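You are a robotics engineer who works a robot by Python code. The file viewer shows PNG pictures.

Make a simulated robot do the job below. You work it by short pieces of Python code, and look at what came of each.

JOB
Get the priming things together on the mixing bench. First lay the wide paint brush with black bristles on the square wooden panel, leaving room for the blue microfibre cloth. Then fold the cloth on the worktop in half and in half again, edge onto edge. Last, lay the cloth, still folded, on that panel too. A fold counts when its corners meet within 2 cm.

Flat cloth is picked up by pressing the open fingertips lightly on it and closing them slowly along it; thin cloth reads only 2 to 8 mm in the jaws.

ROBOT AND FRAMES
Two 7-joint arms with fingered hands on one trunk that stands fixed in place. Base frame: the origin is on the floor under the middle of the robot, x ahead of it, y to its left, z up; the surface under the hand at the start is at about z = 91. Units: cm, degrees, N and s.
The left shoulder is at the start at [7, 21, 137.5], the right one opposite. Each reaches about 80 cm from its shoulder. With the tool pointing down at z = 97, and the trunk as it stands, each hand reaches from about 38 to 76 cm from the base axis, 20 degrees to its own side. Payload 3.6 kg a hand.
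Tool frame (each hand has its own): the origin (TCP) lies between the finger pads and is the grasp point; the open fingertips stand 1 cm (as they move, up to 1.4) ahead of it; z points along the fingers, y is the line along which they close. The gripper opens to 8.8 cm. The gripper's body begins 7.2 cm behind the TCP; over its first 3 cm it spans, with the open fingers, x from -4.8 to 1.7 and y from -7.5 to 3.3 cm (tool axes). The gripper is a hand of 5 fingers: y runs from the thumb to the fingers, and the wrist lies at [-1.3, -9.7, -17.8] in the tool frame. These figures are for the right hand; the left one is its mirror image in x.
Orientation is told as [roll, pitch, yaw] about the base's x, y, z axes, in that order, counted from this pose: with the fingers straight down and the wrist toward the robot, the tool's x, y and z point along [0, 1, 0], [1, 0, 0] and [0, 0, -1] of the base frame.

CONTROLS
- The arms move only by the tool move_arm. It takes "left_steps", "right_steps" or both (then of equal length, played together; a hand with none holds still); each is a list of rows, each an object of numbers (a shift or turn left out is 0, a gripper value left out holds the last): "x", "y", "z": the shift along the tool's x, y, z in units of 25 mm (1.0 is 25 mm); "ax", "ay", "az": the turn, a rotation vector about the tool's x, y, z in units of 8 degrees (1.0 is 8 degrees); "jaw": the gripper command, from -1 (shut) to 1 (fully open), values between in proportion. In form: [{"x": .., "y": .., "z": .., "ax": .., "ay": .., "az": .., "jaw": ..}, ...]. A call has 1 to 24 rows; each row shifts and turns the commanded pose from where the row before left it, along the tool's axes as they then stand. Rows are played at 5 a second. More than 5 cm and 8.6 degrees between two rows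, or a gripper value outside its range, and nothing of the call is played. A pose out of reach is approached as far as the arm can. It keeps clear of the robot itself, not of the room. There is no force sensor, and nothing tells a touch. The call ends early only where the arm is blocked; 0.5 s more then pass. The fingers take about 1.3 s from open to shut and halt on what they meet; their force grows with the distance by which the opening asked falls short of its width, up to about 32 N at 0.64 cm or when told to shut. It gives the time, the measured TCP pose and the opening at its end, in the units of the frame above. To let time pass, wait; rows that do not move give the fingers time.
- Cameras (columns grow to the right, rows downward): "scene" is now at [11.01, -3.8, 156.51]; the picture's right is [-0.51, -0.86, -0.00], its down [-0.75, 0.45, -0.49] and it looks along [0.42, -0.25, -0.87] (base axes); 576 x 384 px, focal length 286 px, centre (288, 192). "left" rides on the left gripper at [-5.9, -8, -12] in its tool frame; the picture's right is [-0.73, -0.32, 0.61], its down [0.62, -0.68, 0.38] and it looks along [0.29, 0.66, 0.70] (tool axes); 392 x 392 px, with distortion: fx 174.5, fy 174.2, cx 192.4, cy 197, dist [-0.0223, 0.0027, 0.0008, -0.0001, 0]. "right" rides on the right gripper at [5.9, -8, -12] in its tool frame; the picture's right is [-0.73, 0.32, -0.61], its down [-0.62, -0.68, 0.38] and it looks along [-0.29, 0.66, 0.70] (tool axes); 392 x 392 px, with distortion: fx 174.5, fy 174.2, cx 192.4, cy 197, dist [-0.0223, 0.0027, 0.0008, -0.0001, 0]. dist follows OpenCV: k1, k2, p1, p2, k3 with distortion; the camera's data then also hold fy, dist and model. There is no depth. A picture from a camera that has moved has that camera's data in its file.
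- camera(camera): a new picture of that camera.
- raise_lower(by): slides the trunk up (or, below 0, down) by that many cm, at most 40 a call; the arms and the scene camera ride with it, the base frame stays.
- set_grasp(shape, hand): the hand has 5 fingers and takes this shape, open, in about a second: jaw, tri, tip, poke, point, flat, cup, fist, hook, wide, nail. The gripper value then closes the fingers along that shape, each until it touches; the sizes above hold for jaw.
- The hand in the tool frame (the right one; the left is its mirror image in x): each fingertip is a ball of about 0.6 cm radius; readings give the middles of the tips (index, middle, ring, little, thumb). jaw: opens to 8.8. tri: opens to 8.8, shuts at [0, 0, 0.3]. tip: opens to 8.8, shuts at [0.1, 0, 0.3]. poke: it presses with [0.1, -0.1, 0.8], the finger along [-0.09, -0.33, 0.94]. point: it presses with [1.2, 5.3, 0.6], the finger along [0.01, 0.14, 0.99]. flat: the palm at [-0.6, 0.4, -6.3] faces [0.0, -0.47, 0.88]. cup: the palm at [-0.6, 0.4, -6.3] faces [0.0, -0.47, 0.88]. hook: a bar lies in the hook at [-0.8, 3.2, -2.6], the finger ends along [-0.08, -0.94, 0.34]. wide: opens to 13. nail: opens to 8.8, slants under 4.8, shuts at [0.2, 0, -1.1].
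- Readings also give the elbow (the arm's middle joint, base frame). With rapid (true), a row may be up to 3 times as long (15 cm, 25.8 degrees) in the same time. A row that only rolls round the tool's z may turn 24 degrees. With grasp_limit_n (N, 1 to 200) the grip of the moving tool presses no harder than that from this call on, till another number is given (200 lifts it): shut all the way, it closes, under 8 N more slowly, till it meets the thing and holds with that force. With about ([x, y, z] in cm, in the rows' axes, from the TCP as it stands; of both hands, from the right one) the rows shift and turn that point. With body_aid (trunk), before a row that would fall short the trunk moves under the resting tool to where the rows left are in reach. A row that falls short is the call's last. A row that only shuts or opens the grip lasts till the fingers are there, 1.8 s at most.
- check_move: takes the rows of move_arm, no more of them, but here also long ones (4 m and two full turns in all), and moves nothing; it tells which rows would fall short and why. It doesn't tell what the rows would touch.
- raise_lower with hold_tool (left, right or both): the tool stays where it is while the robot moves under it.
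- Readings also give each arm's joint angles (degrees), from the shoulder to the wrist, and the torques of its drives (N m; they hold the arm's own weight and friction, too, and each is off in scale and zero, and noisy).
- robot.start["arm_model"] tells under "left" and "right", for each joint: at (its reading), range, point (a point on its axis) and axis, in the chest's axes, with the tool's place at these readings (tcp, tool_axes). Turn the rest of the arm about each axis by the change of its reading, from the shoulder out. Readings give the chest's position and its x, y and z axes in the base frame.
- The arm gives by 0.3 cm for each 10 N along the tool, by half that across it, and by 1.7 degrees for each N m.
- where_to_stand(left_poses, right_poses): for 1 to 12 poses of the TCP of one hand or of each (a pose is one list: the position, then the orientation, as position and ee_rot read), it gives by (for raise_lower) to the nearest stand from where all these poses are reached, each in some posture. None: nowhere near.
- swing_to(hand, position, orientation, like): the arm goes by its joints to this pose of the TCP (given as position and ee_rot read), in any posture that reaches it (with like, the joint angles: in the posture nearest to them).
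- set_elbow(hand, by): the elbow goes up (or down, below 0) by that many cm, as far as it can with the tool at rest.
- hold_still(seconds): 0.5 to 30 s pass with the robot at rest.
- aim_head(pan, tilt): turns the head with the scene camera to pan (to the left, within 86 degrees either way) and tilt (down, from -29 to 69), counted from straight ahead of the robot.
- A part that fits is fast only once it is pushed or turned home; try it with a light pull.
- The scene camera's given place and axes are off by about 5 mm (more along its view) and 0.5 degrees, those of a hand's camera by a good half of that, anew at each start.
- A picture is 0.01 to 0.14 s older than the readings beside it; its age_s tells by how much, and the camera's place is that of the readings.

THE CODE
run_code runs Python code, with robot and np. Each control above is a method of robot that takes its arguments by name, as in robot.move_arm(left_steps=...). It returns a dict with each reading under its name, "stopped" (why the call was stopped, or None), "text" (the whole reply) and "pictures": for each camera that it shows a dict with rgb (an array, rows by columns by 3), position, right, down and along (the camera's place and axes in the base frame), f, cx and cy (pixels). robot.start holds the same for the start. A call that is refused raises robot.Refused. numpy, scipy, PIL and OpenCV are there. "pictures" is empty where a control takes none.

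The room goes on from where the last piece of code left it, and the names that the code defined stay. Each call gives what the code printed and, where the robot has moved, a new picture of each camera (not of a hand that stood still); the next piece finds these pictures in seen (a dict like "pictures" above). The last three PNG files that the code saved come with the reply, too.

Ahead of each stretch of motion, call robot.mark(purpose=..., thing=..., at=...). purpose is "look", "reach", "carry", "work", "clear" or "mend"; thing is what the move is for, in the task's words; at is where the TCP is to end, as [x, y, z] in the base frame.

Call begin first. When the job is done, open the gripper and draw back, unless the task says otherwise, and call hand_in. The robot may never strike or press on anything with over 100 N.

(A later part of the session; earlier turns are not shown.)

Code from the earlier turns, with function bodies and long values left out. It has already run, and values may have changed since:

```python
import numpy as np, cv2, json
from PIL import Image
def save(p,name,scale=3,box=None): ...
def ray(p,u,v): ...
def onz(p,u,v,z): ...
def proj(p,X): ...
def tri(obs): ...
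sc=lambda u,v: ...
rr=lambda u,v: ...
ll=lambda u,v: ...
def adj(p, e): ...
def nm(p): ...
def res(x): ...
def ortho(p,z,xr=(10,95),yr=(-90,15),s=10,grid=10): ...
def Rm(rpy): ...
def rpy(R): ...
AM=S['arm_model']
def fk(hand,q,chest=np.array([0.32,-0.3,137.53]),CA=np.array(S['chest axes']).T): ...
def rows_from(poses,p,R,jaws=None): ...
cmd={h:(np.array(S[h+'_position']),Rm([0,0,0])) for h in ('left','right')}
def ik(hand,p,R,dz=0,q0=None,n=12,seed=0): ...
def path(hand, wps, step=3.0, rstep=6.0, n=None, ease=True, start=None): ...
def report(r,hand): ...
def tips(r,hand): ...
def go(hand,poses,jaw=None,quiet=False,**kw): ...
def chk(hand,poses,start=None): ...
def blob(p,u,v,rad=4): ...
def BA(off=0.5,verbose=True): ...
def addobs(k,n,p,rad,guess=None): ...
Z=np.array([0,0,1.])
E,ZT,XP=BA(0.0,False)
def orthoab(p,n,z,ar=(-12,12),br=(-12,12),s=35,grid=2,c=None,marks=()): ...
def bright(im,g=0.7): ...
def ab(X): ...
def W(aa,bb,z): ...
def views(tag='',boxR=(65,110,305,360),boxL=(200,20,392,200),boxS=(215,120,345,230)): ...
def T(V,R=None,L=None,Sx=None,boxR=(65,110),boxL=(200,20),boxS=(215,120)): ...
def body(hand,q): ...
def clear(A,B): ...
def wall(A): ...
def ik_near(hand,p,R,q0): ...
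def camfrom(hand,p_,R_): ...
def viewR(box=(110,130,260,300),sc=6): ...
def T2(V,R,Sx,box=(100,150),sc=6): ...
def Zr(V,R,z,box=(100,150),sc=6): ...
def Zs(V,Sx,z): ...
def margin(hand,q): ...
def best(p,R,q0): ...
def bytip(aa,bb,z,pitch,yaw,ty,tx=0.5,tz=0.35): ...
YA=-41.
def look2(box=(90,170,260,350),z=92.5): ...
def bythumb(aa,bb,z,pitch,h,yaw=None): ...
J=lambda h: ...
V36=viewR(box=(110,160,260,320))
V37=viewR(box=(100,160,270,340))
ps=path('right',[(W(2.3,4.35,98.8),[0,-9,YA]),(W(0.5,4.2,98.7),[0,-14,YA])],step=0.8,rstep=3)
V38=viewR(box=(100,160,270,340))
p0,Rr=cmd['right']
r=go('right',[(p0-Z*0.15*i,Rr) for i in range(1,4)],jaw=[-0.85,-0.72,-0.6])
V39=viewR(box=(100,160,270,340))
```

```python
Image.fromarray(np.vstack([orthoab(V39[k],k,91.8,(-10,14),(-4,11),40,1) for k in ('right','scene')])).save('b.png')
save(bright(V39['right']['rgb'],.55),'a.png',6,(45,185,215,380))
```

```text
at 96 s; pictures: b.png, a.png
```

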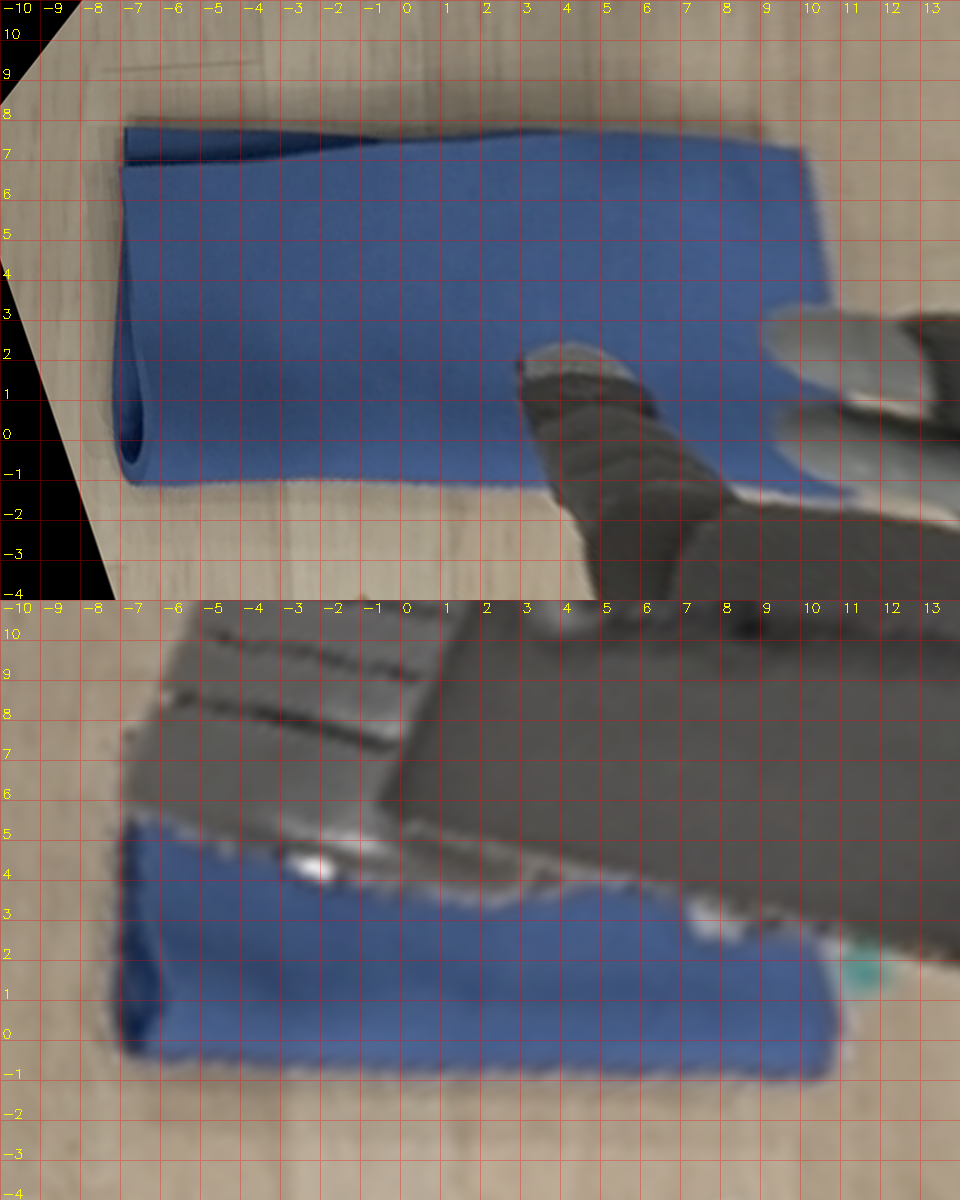

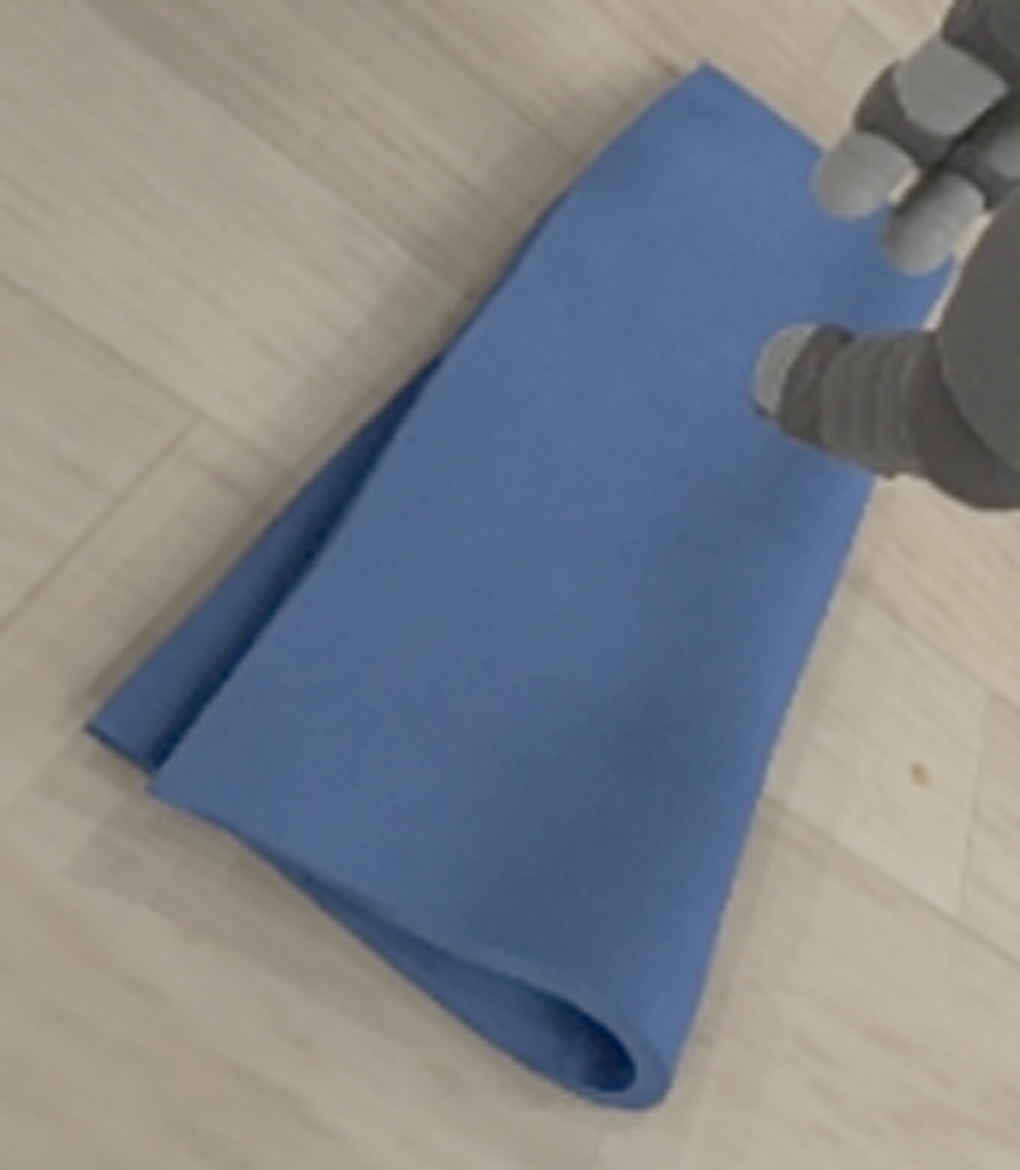

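```python
YA=-42.
ps=path('right',[bythumb(4.0,3.9,96.5,-2,2.75),bythumb(5.9,3.9,94.0,6.5,2.75)],step=1.2,rstep=5)
robot.mark(purpose='reach',thing='blue microfibre cloth',at=[float(v) for v in bythumb(5.9,3.9,92.2,6.5,2.75)[0]])
r=go('right',ps,jaw=J(2.75))
print(ab(tips(r,'right')))
V40=viewR(box=(90,170,260,350))
Image.fromarray(np.vstack([orthoab(V40[k],k,91.9,(-10,14),(-4,11),40,1,marks=tips(r,'right')) for k in ('right','scene')])).save('b.png')
```

```text
t 98.5 stopped None
  position [57.01, -25.81, 94.02]
  ee_rot [-0.1, 6.5, -41.9]
  opening 4.01
  fingertips [[0.44, 2.62, 0.36], [-0.94, 2.69, 0.29], [-2.39, 2.8, 0.04], [-3.62, 2.86, -1.0], [-0.02, -2.74, 0.31]]
  joint angles [80.6, 34.3, -123.6, 79.8, 50.9, -56.9, 113.2]
  joint torques [17.43, 0.74, 3.92, -0.83, -0.46, -0.06, 0.0]
  elbow [33.09, -36.06, 131.78]
  cmd [ 56.99 -25.95  93.96] [  0.    6.5 -42. ] chest [0.41, -0.12, 137.48]
[[11.05  5.02 93.36]
 [11.28  3.66 93.43]
 [11.58  2.23 93.67]
 [11.89  1.03 94.7 ]
 [ 5.82  3.98 94.02]]
at 99 s; pictures: scene, right, a.png, c.png, b.png
```

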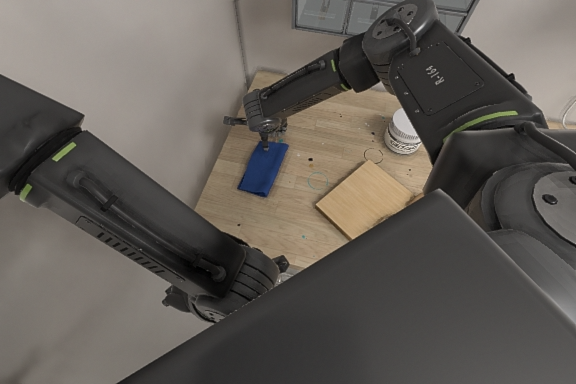

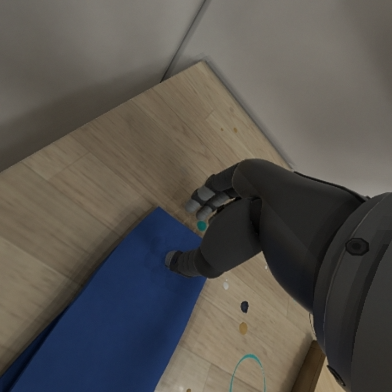

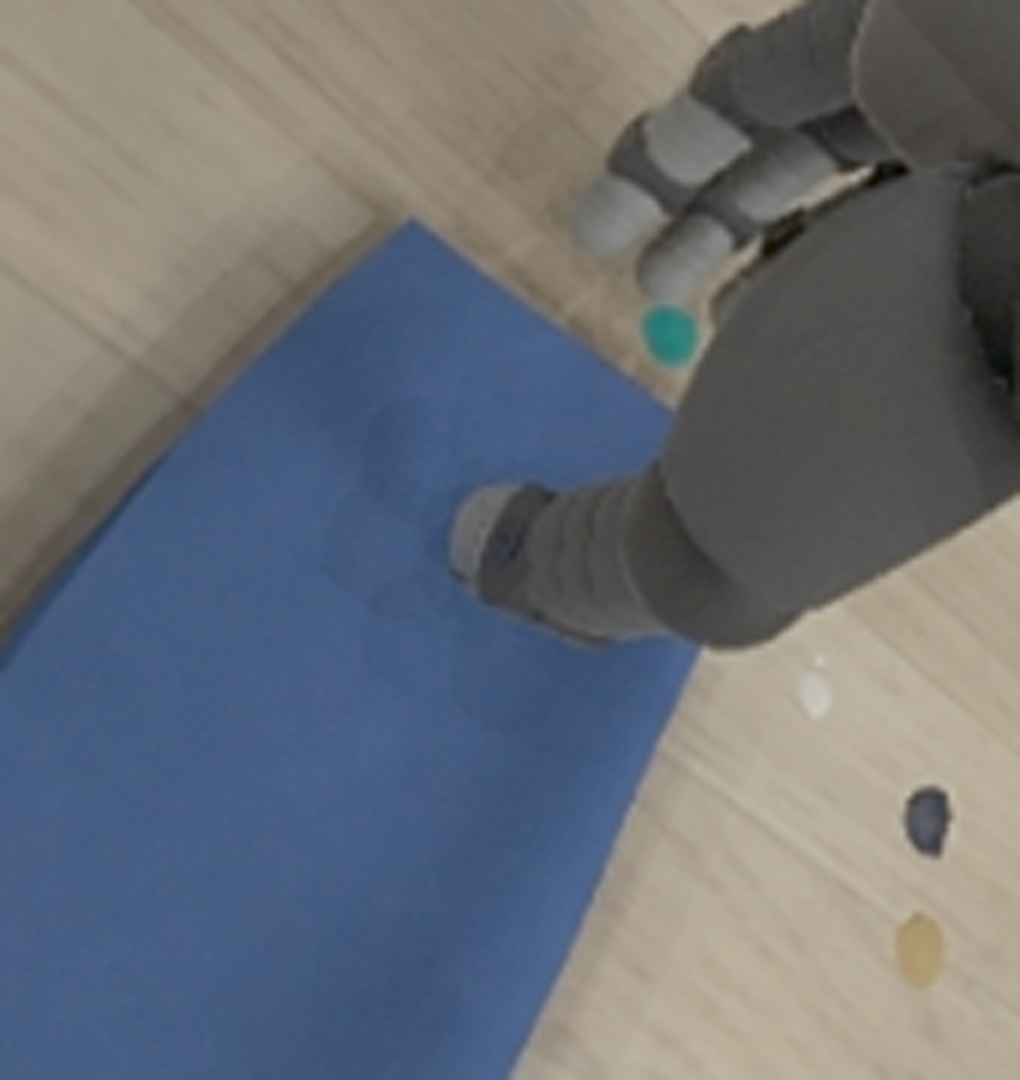

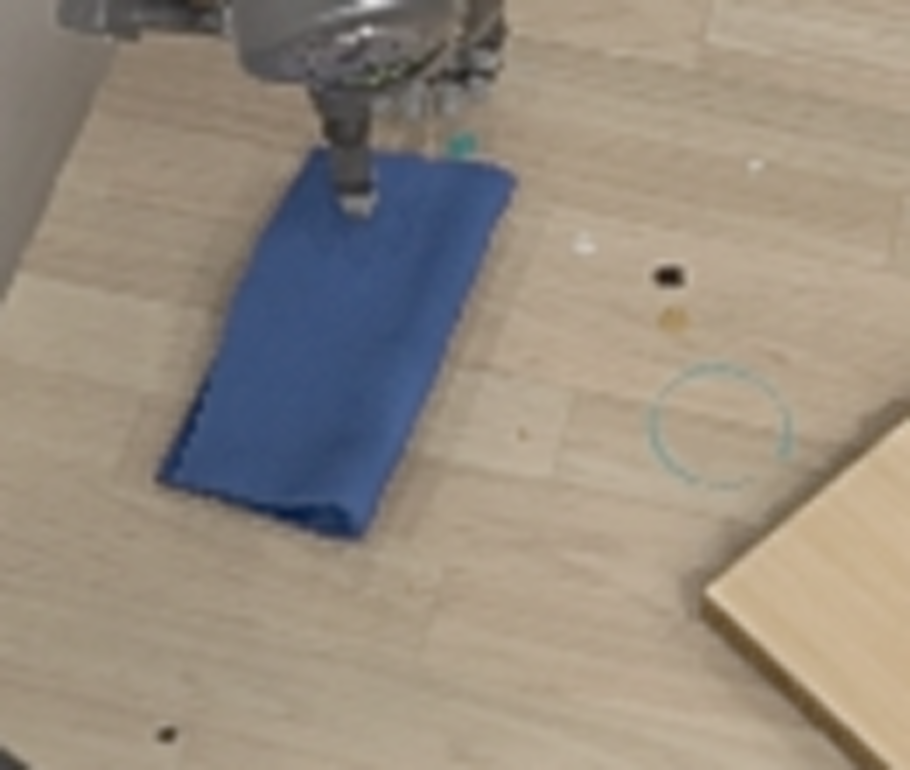

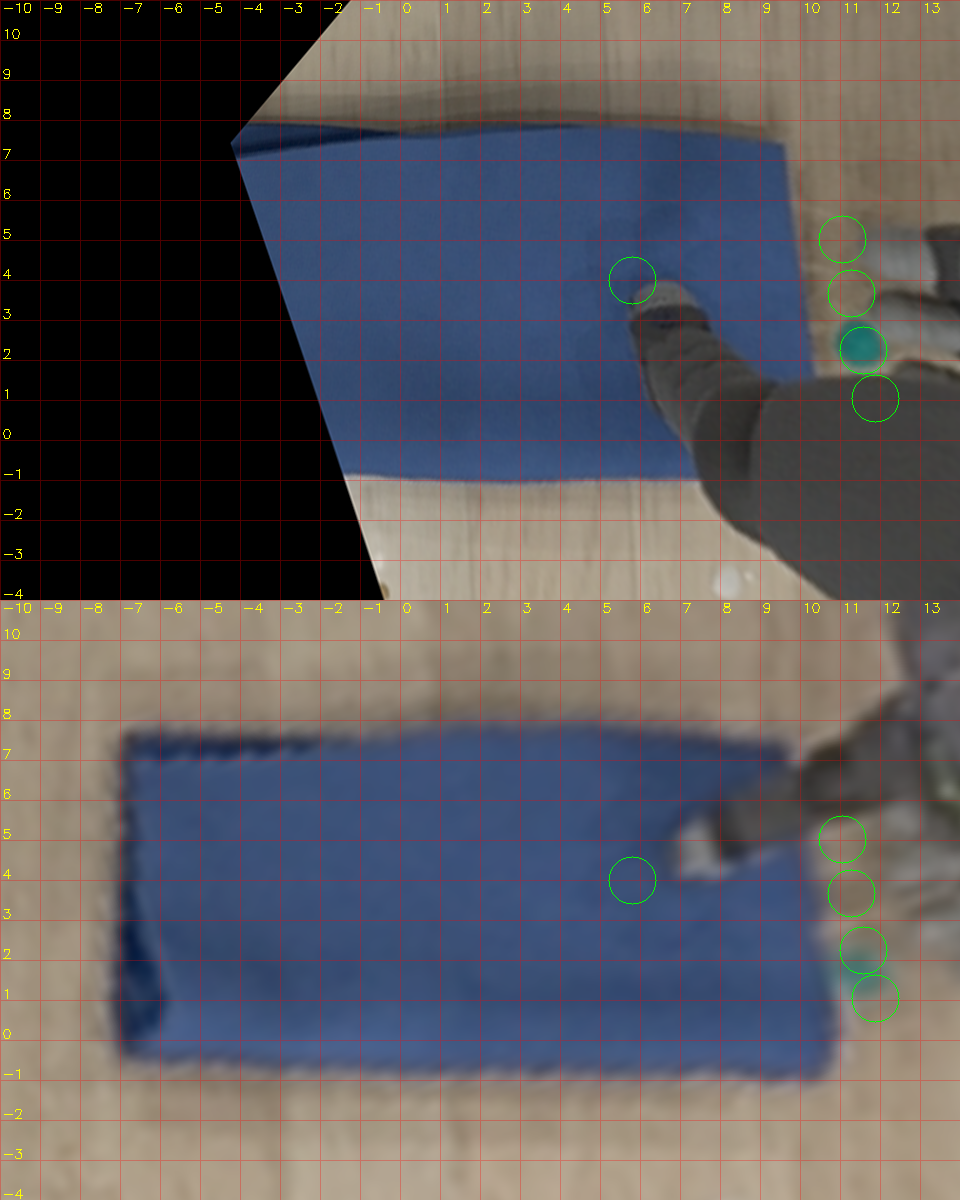

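```python
import inspect
V=viewR((100,80,300,280),sc=4)
print(cmd['right'])
```

```text
(array([ 56.9931235 , -25.94756433,  93.95695556]), array([[ 6.69130606e-01,  7.38367783e-01, -8.41263825e-02],
       [ 7.43144825e-01, -6.64829338e-01,  7.57477351e-02],
       [-4.96568513e-19, -1.13203214e-01, -9.93571856e-01]]))
at 99 s; pictures: a.png, c.png
```

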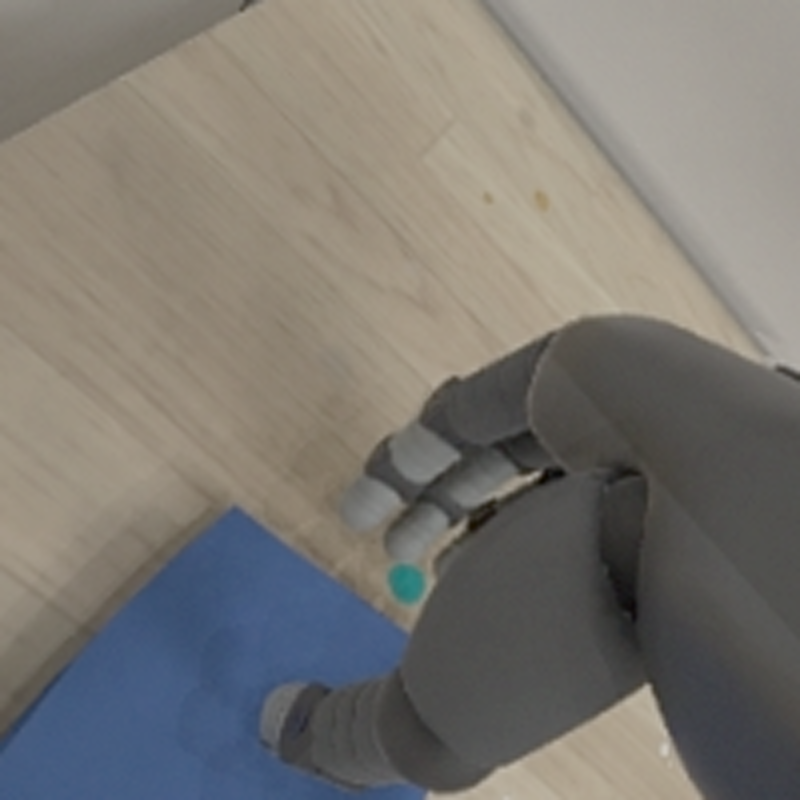

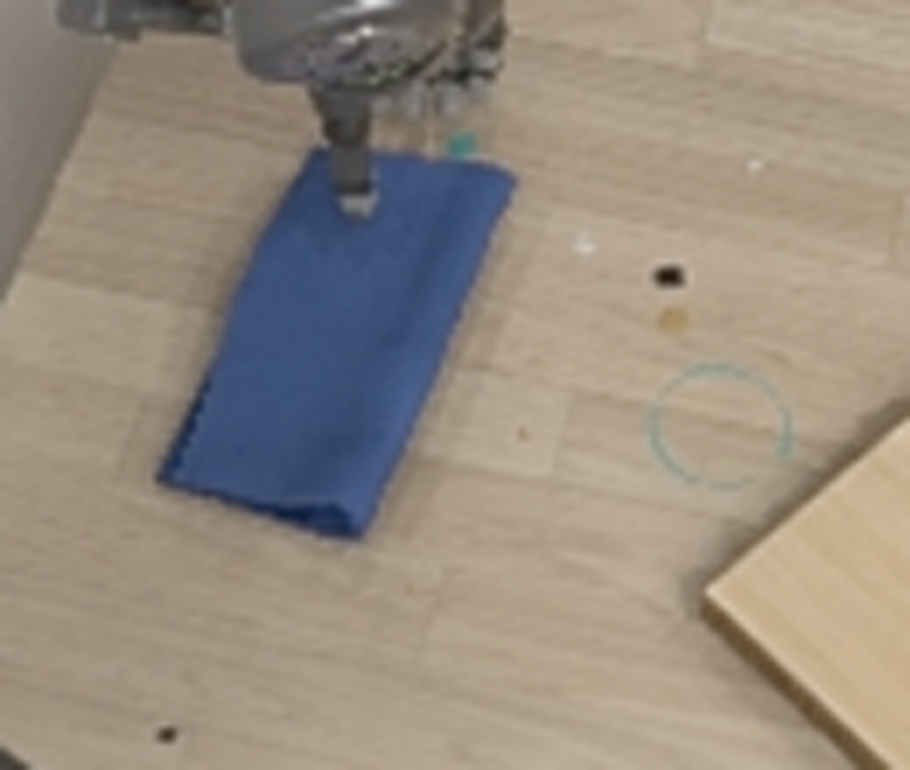

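```python
robot.mark(purpose='reach',thing='blue microfibre cloth',at=[float(x) for x in bythumb(5.8,3.9,92.2,12,1.1)[0]])
P=path('right',[bythumb(5.8,3.9,92.2,6.5,2.75)],n=3)
jw=[None]*3
hs=np.linspace(2.75,1.5,9)[1:]
for h in hs:
    pit=np.degrees(np.arcsin(0.62/(2*h)))
    P.append(bythumb(5.8,3.9,92.2,pit,h)); jw.append(J(h))
o=chk('right',P)
r=go('right',P,jaw=jw)
print(ab(tips(r,'right')))
V=viewR((110,150,260,300),sc=6)
```

```text
every row is in reach
right fingertips at the last pose, as now bent (base frame): [[58.1, -26.2, 91.3], [57.2, -27.3, 91.3], [56.3, -28.6, 91.6], [55.8, -29.7, 92.6], [53.9, -23.1, 92.5]]
t 101.3 stopped None
  position [55.99, -25.01, 92.29]
  ee_rot [0.3, 11.8, -41.8]
  opening 1.3
  fingertips [[0.51, 1.13, 0.27], [-0.92, 1.2, 0.34], [-2.32, 0.79, 0.09], [-3.63, 0.96, -1.14], [0.09, -0.83, -0.02]]
  joint angles [77.9, 34.1, -121.6, 76.7, 56.1, -54.0, 108.1]
  joint torques [15.86, 0.53, 3.16, -0.27, -0.01, -0.06, -0.1]
  elbow [32.78, -36.07, 130.52]
  cmd [ 56.01 -25.04  92.15] [  0.   11.9 -42. ] chest [0.37, -0.11, 137.48]
[[ 8.27  4.7  91.8 ]
 [ 8.48  3.29 91.71]
 [ 8.29  1.85 92.03]
 [ 8.85  0.59 93.19]
 [ 6.47  4.07 92.48]]
at 101 s; pictures: scene, right, a.png, c.png
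```

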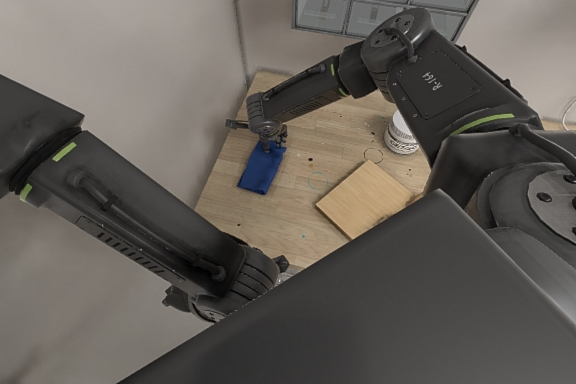

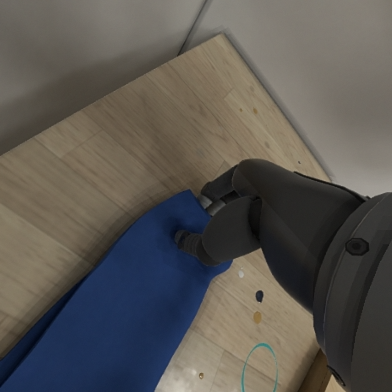

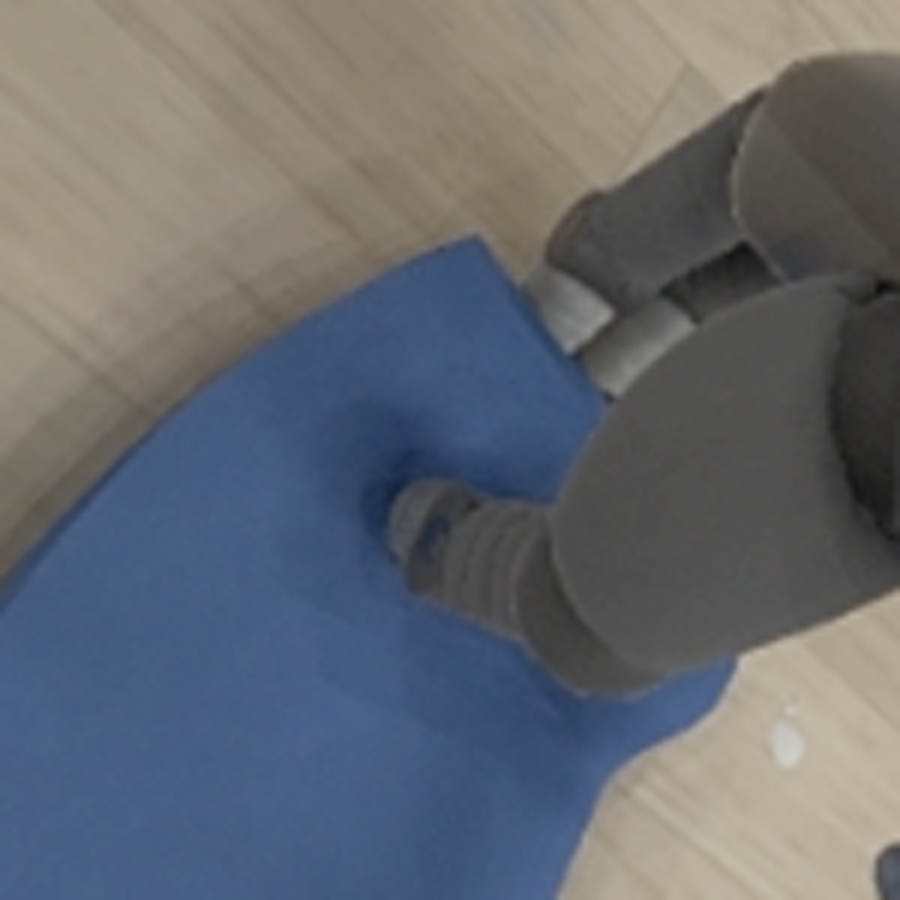

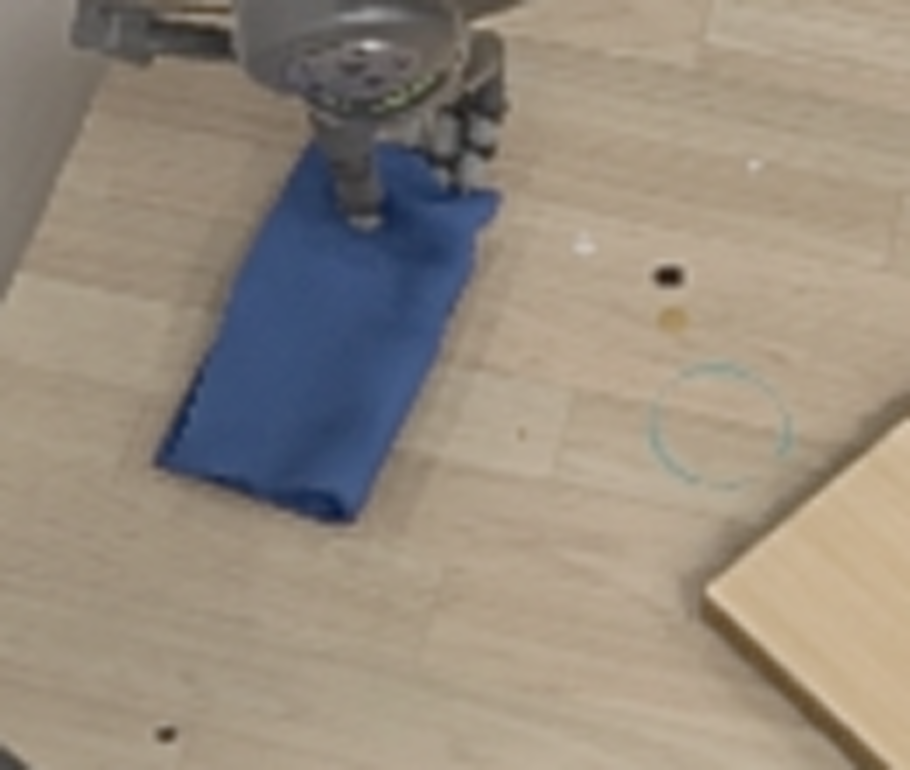

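```python
robot.mark(purpose='work',thing='blue microfibre cloth',at=[float(x) for x in cmd['right'][0]])
p0,R0c=cmd['right']
P=[(p0+Z*0.1,R0c),(p0+Z*0.2,R0c),(p0+Z*0.3,R0c)]
r=go('right',P,jaw=[-0.8,-1,-1])
print(ab(tips(r,'right')))
q0=r['right_joint_angles'] if 'right_joint_angles' in r else None
print([k for k in r.keys()])
V=viewR((110,150,260,300),sc=6)
```

```text
t 102.5 stopped None
  position [56.01, -24.92, 92.4]
  ee_rot [0.3, 11.8, -41.8]
  opening 0.79
  fingertips [[0.51, 0.9, 0.33], [-1.07, 1.01, 0.32], [-2.3, 0.59, 0.14], [-3.57, 0.65, -1.14], [0.2, -0.48, 0.12]]
  joint angles [78.2, 34.2, -121.5, 77.2, 56.1, -54.3, 108.1]
  joint torques [17.43, 0.19, 3.68, -0.45, -0.23, -0.08, -0.01]
  elbow [33.09, -36.4, 130.67]
  cmd [ 56.01 -25.04  92.45] [  0.   11.9 -42. ] chest [0.36, -0.12, 137.48]
[[ 7.98  4.75 91.9 ]
 [ 8.26  3.19 91.87]
 [ 8.02  1.93 92.13]
 [ 8.48  0.69 93.36]
 [ 6.71  4.29 92.38]]
['stopped', 'text', 'time_s', 'left_position', 'left_ee_rot', 'left_opening', 'left_shape', 'left_fingertips', 'left_joint angles', 'left_joint torques', 'left_elbow', 'right_position', 'right_ee_rot', 'right_opening', 'right_shape', 'right_fingertips', 'right_joint angles', 'right_joint torques', 'right_elbow', "right joints allow a turn about the tool's z of", 'trunk travel left (down, up)', 'chest position', 'chest axes', 'head pan, tilt', 'pictures']
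at 102 s; pictures: scene, right, a.png, c.png
```

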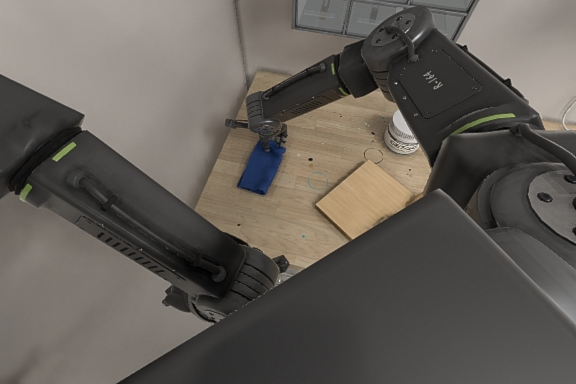

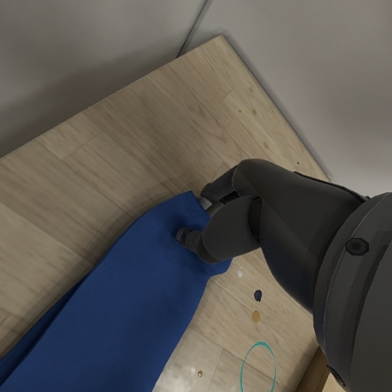

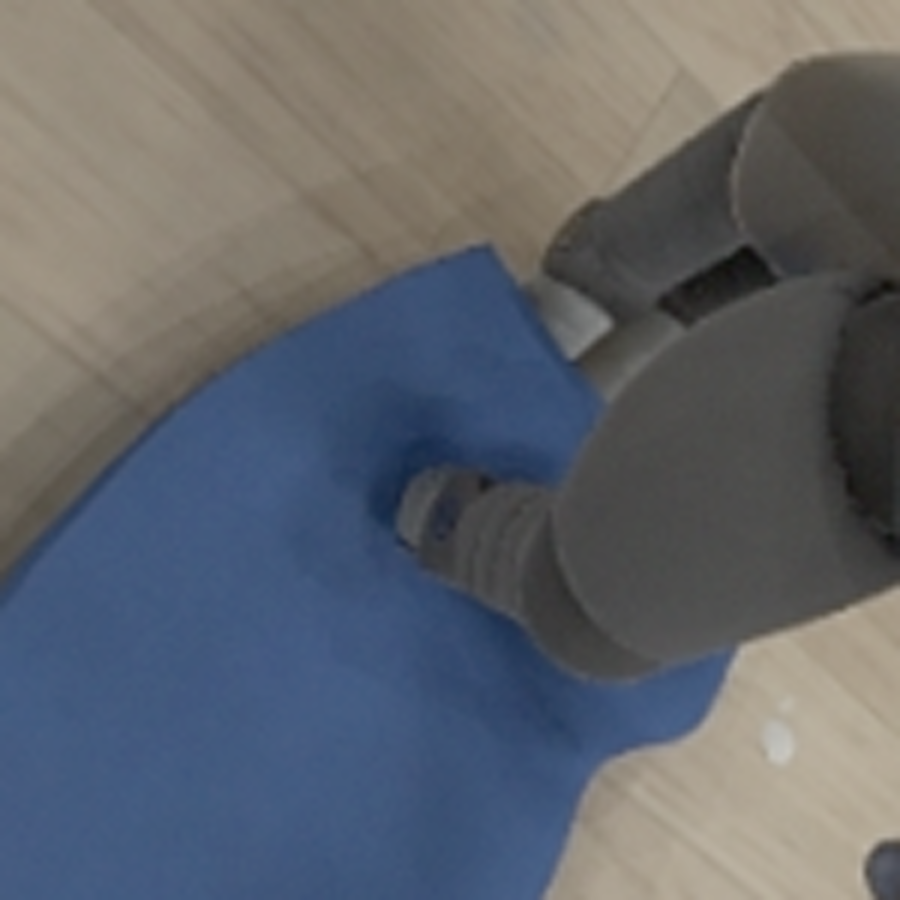

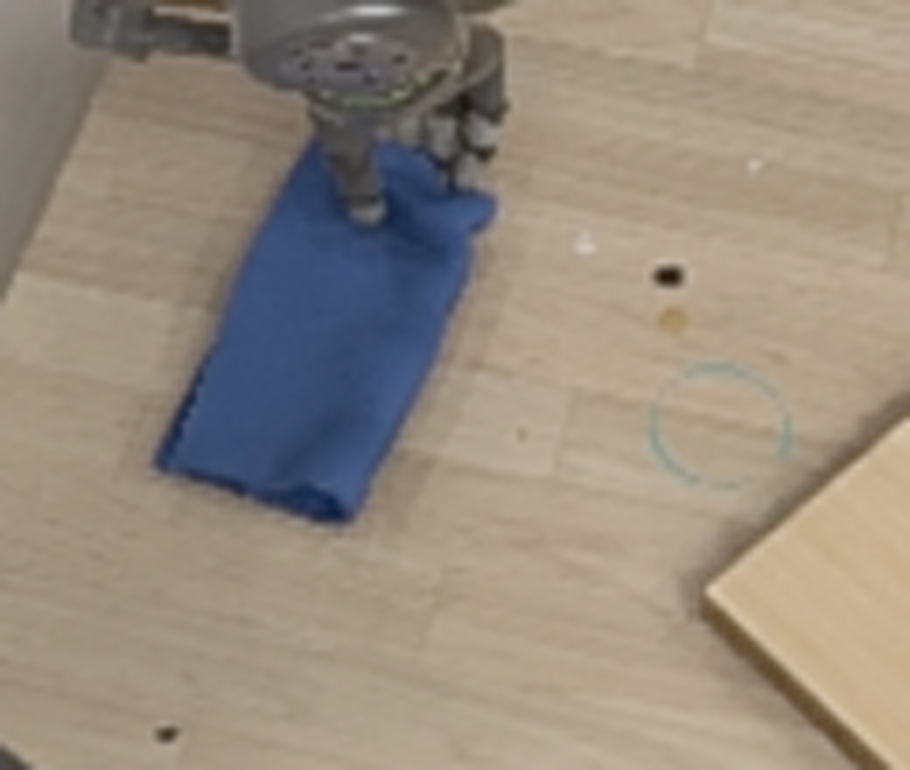

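```python
q0=np.array(r['right_joint angles'])
for pos in [(49,-22),(50,-17),(53,-22)]:
  for yaw in (-10,10,25,40):
    out=[]
    for z,pit in [(105,-35),(105,-55),(100,-55),(97,-40),(95,-30)]:
        e,m,q,el=best(np.array([*pos,z]),Rm([0,pit,yaw]),q0)
        out.append((float(e),m,int(el[2])))
    print(pos,yaw,out)
print(AM['right']['range'])
```

```text
(49, -22) -10 [(0.0, 7, 122), (0.0, 13, 116), (0.0, 15, 114), (0.0, 10, 118), (0.0, 11, 121)]
(49, -22) 10 [(0.0, 22, 129), (0.0, 19, 125), (0.0, 19, 122), (0.0, 27, 124), (0.0, 31, 125)]
(49, -22) 25 [(0.0, 27, 130), (0.0, 23, 128), (0.0, 18, 125), (0.0, 28, 126), (0.0, 41, 126)]
(49, -22) 40 [(0.0, 35, 126), (0.0, 0, 131), (0.03, 0, 130), (0.0, 1, 128), (0.0, 5, 128)]
(50, -17) -10 [(0.0, 8, 115), (0.0, 13, 113), (0.0, 13, 112), (0.0, 11, 114), (0.0, 10, 117)]
(50, -17) 10 [(0.0, 23, 127), (0.0, 18, 122), (0.0, 17, 119), (0.0, 23, 122), (0.0, 27, 123)]
(50, -17) 25 [(0.0, 27, 128), (0.0, 29, 126), (0.0, 25, 123), (0.0, 39, 124), (0.0, 43, 124)]
(50, -17) 40 [(0.0, 34, 124), (0.0, 8, 128), (0.0, 5, 126), (0.0, 11, 126), (0.0, 22, 125)]
(53, -22) -10 [(0.0, 9, 123), (0.0, 13, 117), (0.0, 13, 115), (0.0, 11, 119), (0.0, 12, 123)]
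(53, -22) 10 [(0.0, 29, 129), (0.0, 22, 125), (0.0, 20, 122), (0.0, 29, 124), (0.0, 34, 126)]
(53, -22) 25 [(0.0, 35, 129), (0.0, 20, 127), (0.0, 14, 125), (0.0, 24, 125), (0.0, 44, 124)]
(53, -22) 40 [(0.01, 0, 135), (0.7, 0, 133), (1.15, 0, 129), (0.67, 0, 130), (0.0, 59, 121)]
[[-66.0, 170.0], [-23.0, 147.0], [-147.0, 147.0], [2.0, 144.0], [-164.0, 164.0], [-81.0, 81.0], [-172.0, 172.0]]
at 102 s; pictures: none, as the robot has not moved
```

```python
robot.mark(purpose='work',thing='blue microfibre cloth',at=[50.0,-19.0,102.0])
wp=[((55.2,-23.8,95.5),[0,8,-36]),((52.6,-21.0,99.5),[0,-8,-15]),((50,-19,102),[0,-30,8])]
P=path('right',wp,step=1.5,rstep=5)
print(len(P));o=chk('right',P)
if o['text'].startswith('every row'):
    r=go('right',P)
    V=viewR((0,150,240,392),sc=4)
    save(bright(V['scene']['rgb']),'c.png',7,(200,120,330,230))
```

```text
18
every row is in reach
right fingertips at the last pose, as now bent (base frame): [[50.8, -18.3, 102.3], [51.1, -19.7, 102.3], [50.8, -21.1, 102.3], [50.5, -22.5, 103.4], [49.5, -18.9, 101.7]]
t 106.5 stopped None
  position [49.86, -18.91, 102.07]
  ee_rot [0.1, -29.9, 7.9]
  opening 0.39
  fingertips [[0.51, 0.95, 0.44], [-0.92, 0.56, 0.18], [-2.27, 0.2, -0.03], [-3.65, 0.36, -1.14], [0.22, -0.25, -0.09]]
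  joint angles [73.6, 54.8, -123.1, 118.5, -25.8, -61.1, 116.8]
  joint torques [12.15, 1.26, 3.63, 1.54, -0.76, -0.23, 0.0]
  elbow [25.61, -44.72, 130.26]
  cmd [ 50. -19. 102.] [  0. -30.   8.] chest [0.17, -0.25, 137.48]
at 107 s; pictures: scene, right, a.png, c.png
```

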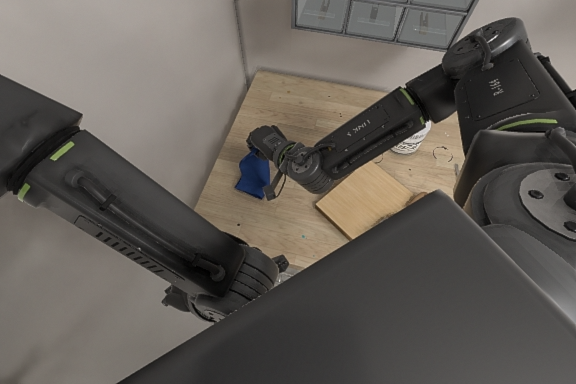

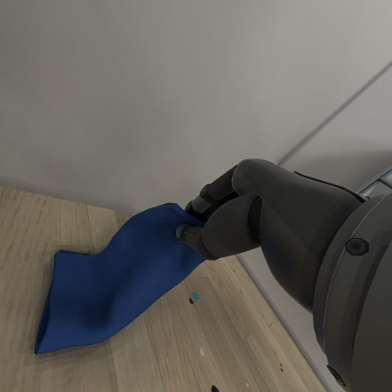

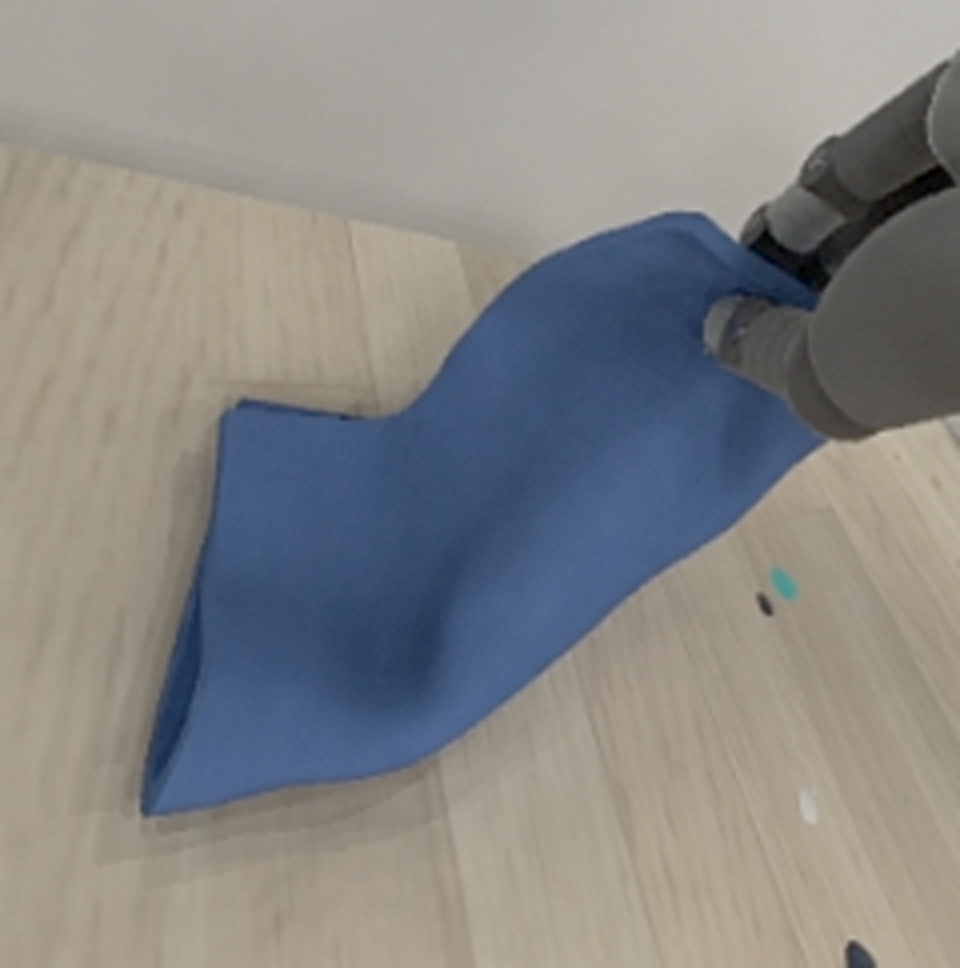

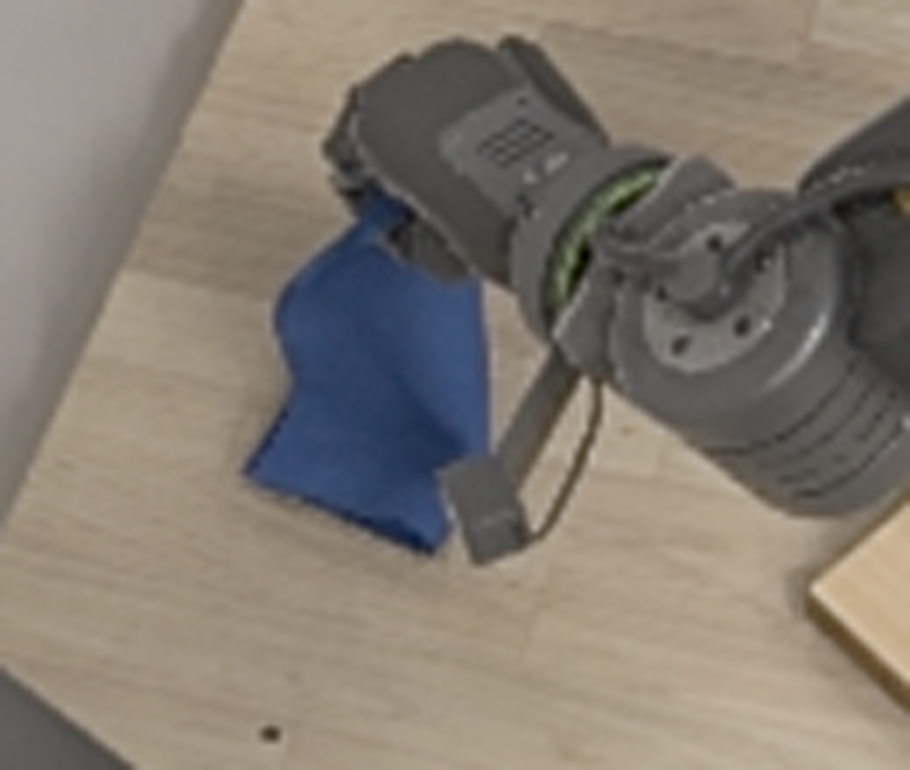

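```python
save(bright(V['right']['rgb'],.5),'a.png',10,(130,185,225,275))
save(bright(V['right']['rgb'],.5),'b.png',8,(20,235,130,365))
pr=adj(V['right'],E['right']);ps=adj(V['scene'],E['scene'])
def pxR(u,v,box=(0,150),sc=4): return (box[0]+u/sc-.5+.5/sc,box[1]+v/sc-.5+.5/sc)
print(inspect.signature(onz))
for nm,(u,v),z in [('A',(243,400),91.4),('D',(222,411),91.95),('crease',(145,815),91.8)]:
    print(nm,onz(pr,*pxR(u,v),z).round(2))
def T3(R,S,boxR=(0,150),scR=4,boxS=(200,120),scS=7):
    X,e=tri([(pr,*pxR(*R,boxR,scR)),(ps,*pxR(*S,boxS,scS))]);return X.round(2),np.round(e,2)
print(T3((225,408),(245,472)),T3((145,815),(433,555)),T3((405,412),(293,392)))
```

```text
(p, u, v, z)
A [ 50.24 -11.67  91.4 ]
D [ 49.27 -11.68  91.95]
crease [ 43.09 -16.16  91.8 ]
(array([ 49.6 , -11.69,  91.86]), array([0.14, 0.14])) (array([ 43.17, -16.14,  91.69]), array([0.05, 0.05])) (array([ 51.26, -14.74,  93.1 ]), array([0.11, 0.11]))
at 107 s; pictures: a.png, b.png
```

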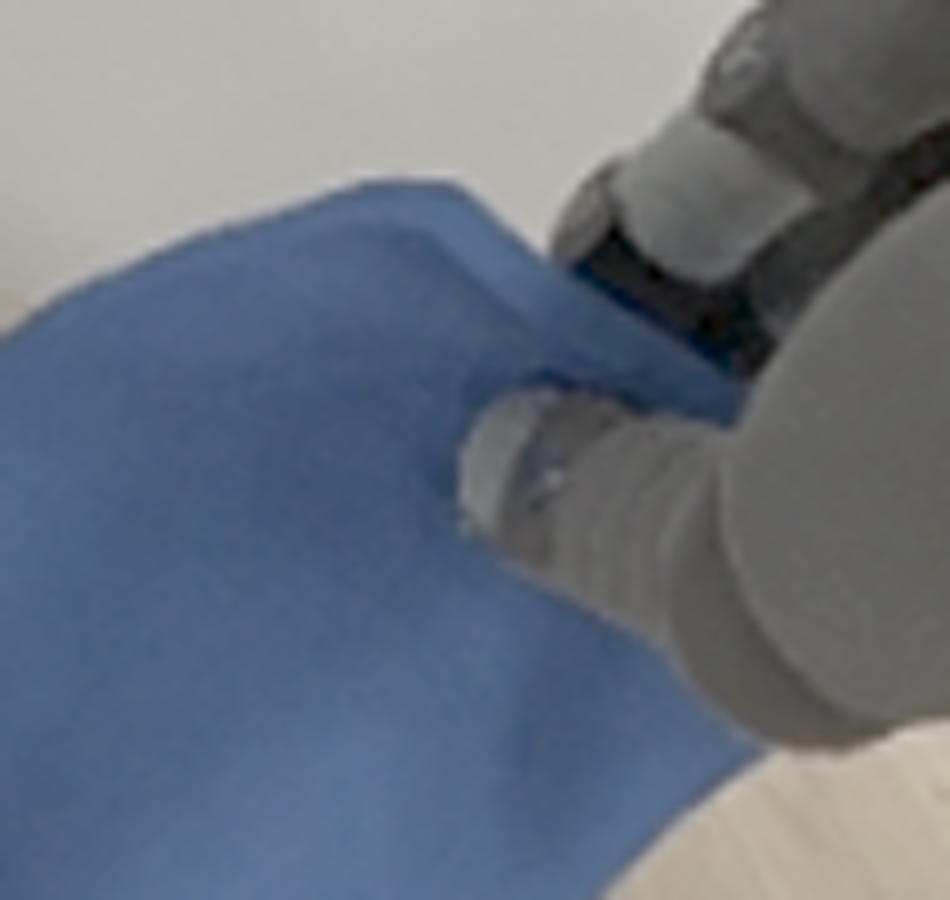

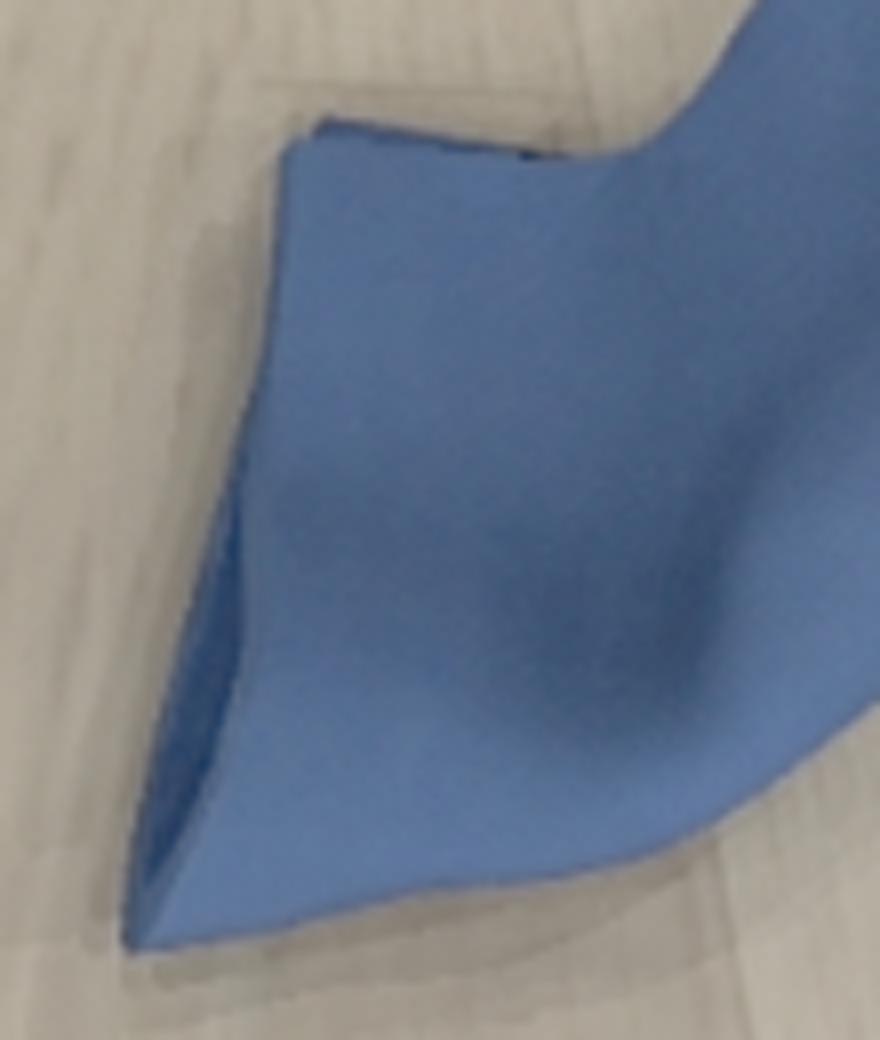

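```python
T=tips(r,'right')
def overlay(p,name,box,sc,pts,g=.5,rad=.6):
    q=adj(p,E[name]);im=cv2.resize(bright(p['rgb'],g)[box[1]:box[3],box[0]:box[2]],None,fx=sc,fy=sc,interpolation=cv2.INTER_CUBIC)
    for X in pts:
        uv=proj(q,np.array([X]))[0];d=(np.array(X)-q['position'])@q['along']
        cv2.circle(im,(int((uv[0]+.5-box[0])*sc),int((uv[1]+.5-box[1])*sc)),max(2,int(rad*q['f']/d*sc)),(0,255,0),1)
    return im
from PIL import Image
Image.fromarray(overlay(V['right'],'right',(130,175,235,275),9,T)).save('a.png')
Image.fromarray(overlay(V['scene'],'scene',(228,130,288,205),14,T)).save('b.png')
print(T3((700,213),(368,205)))
```

```text
(array([ 49.37, -17.27, 103.87]), array([0.87, 0.87]))
at 107 s; pictures: a.png, b.png
```

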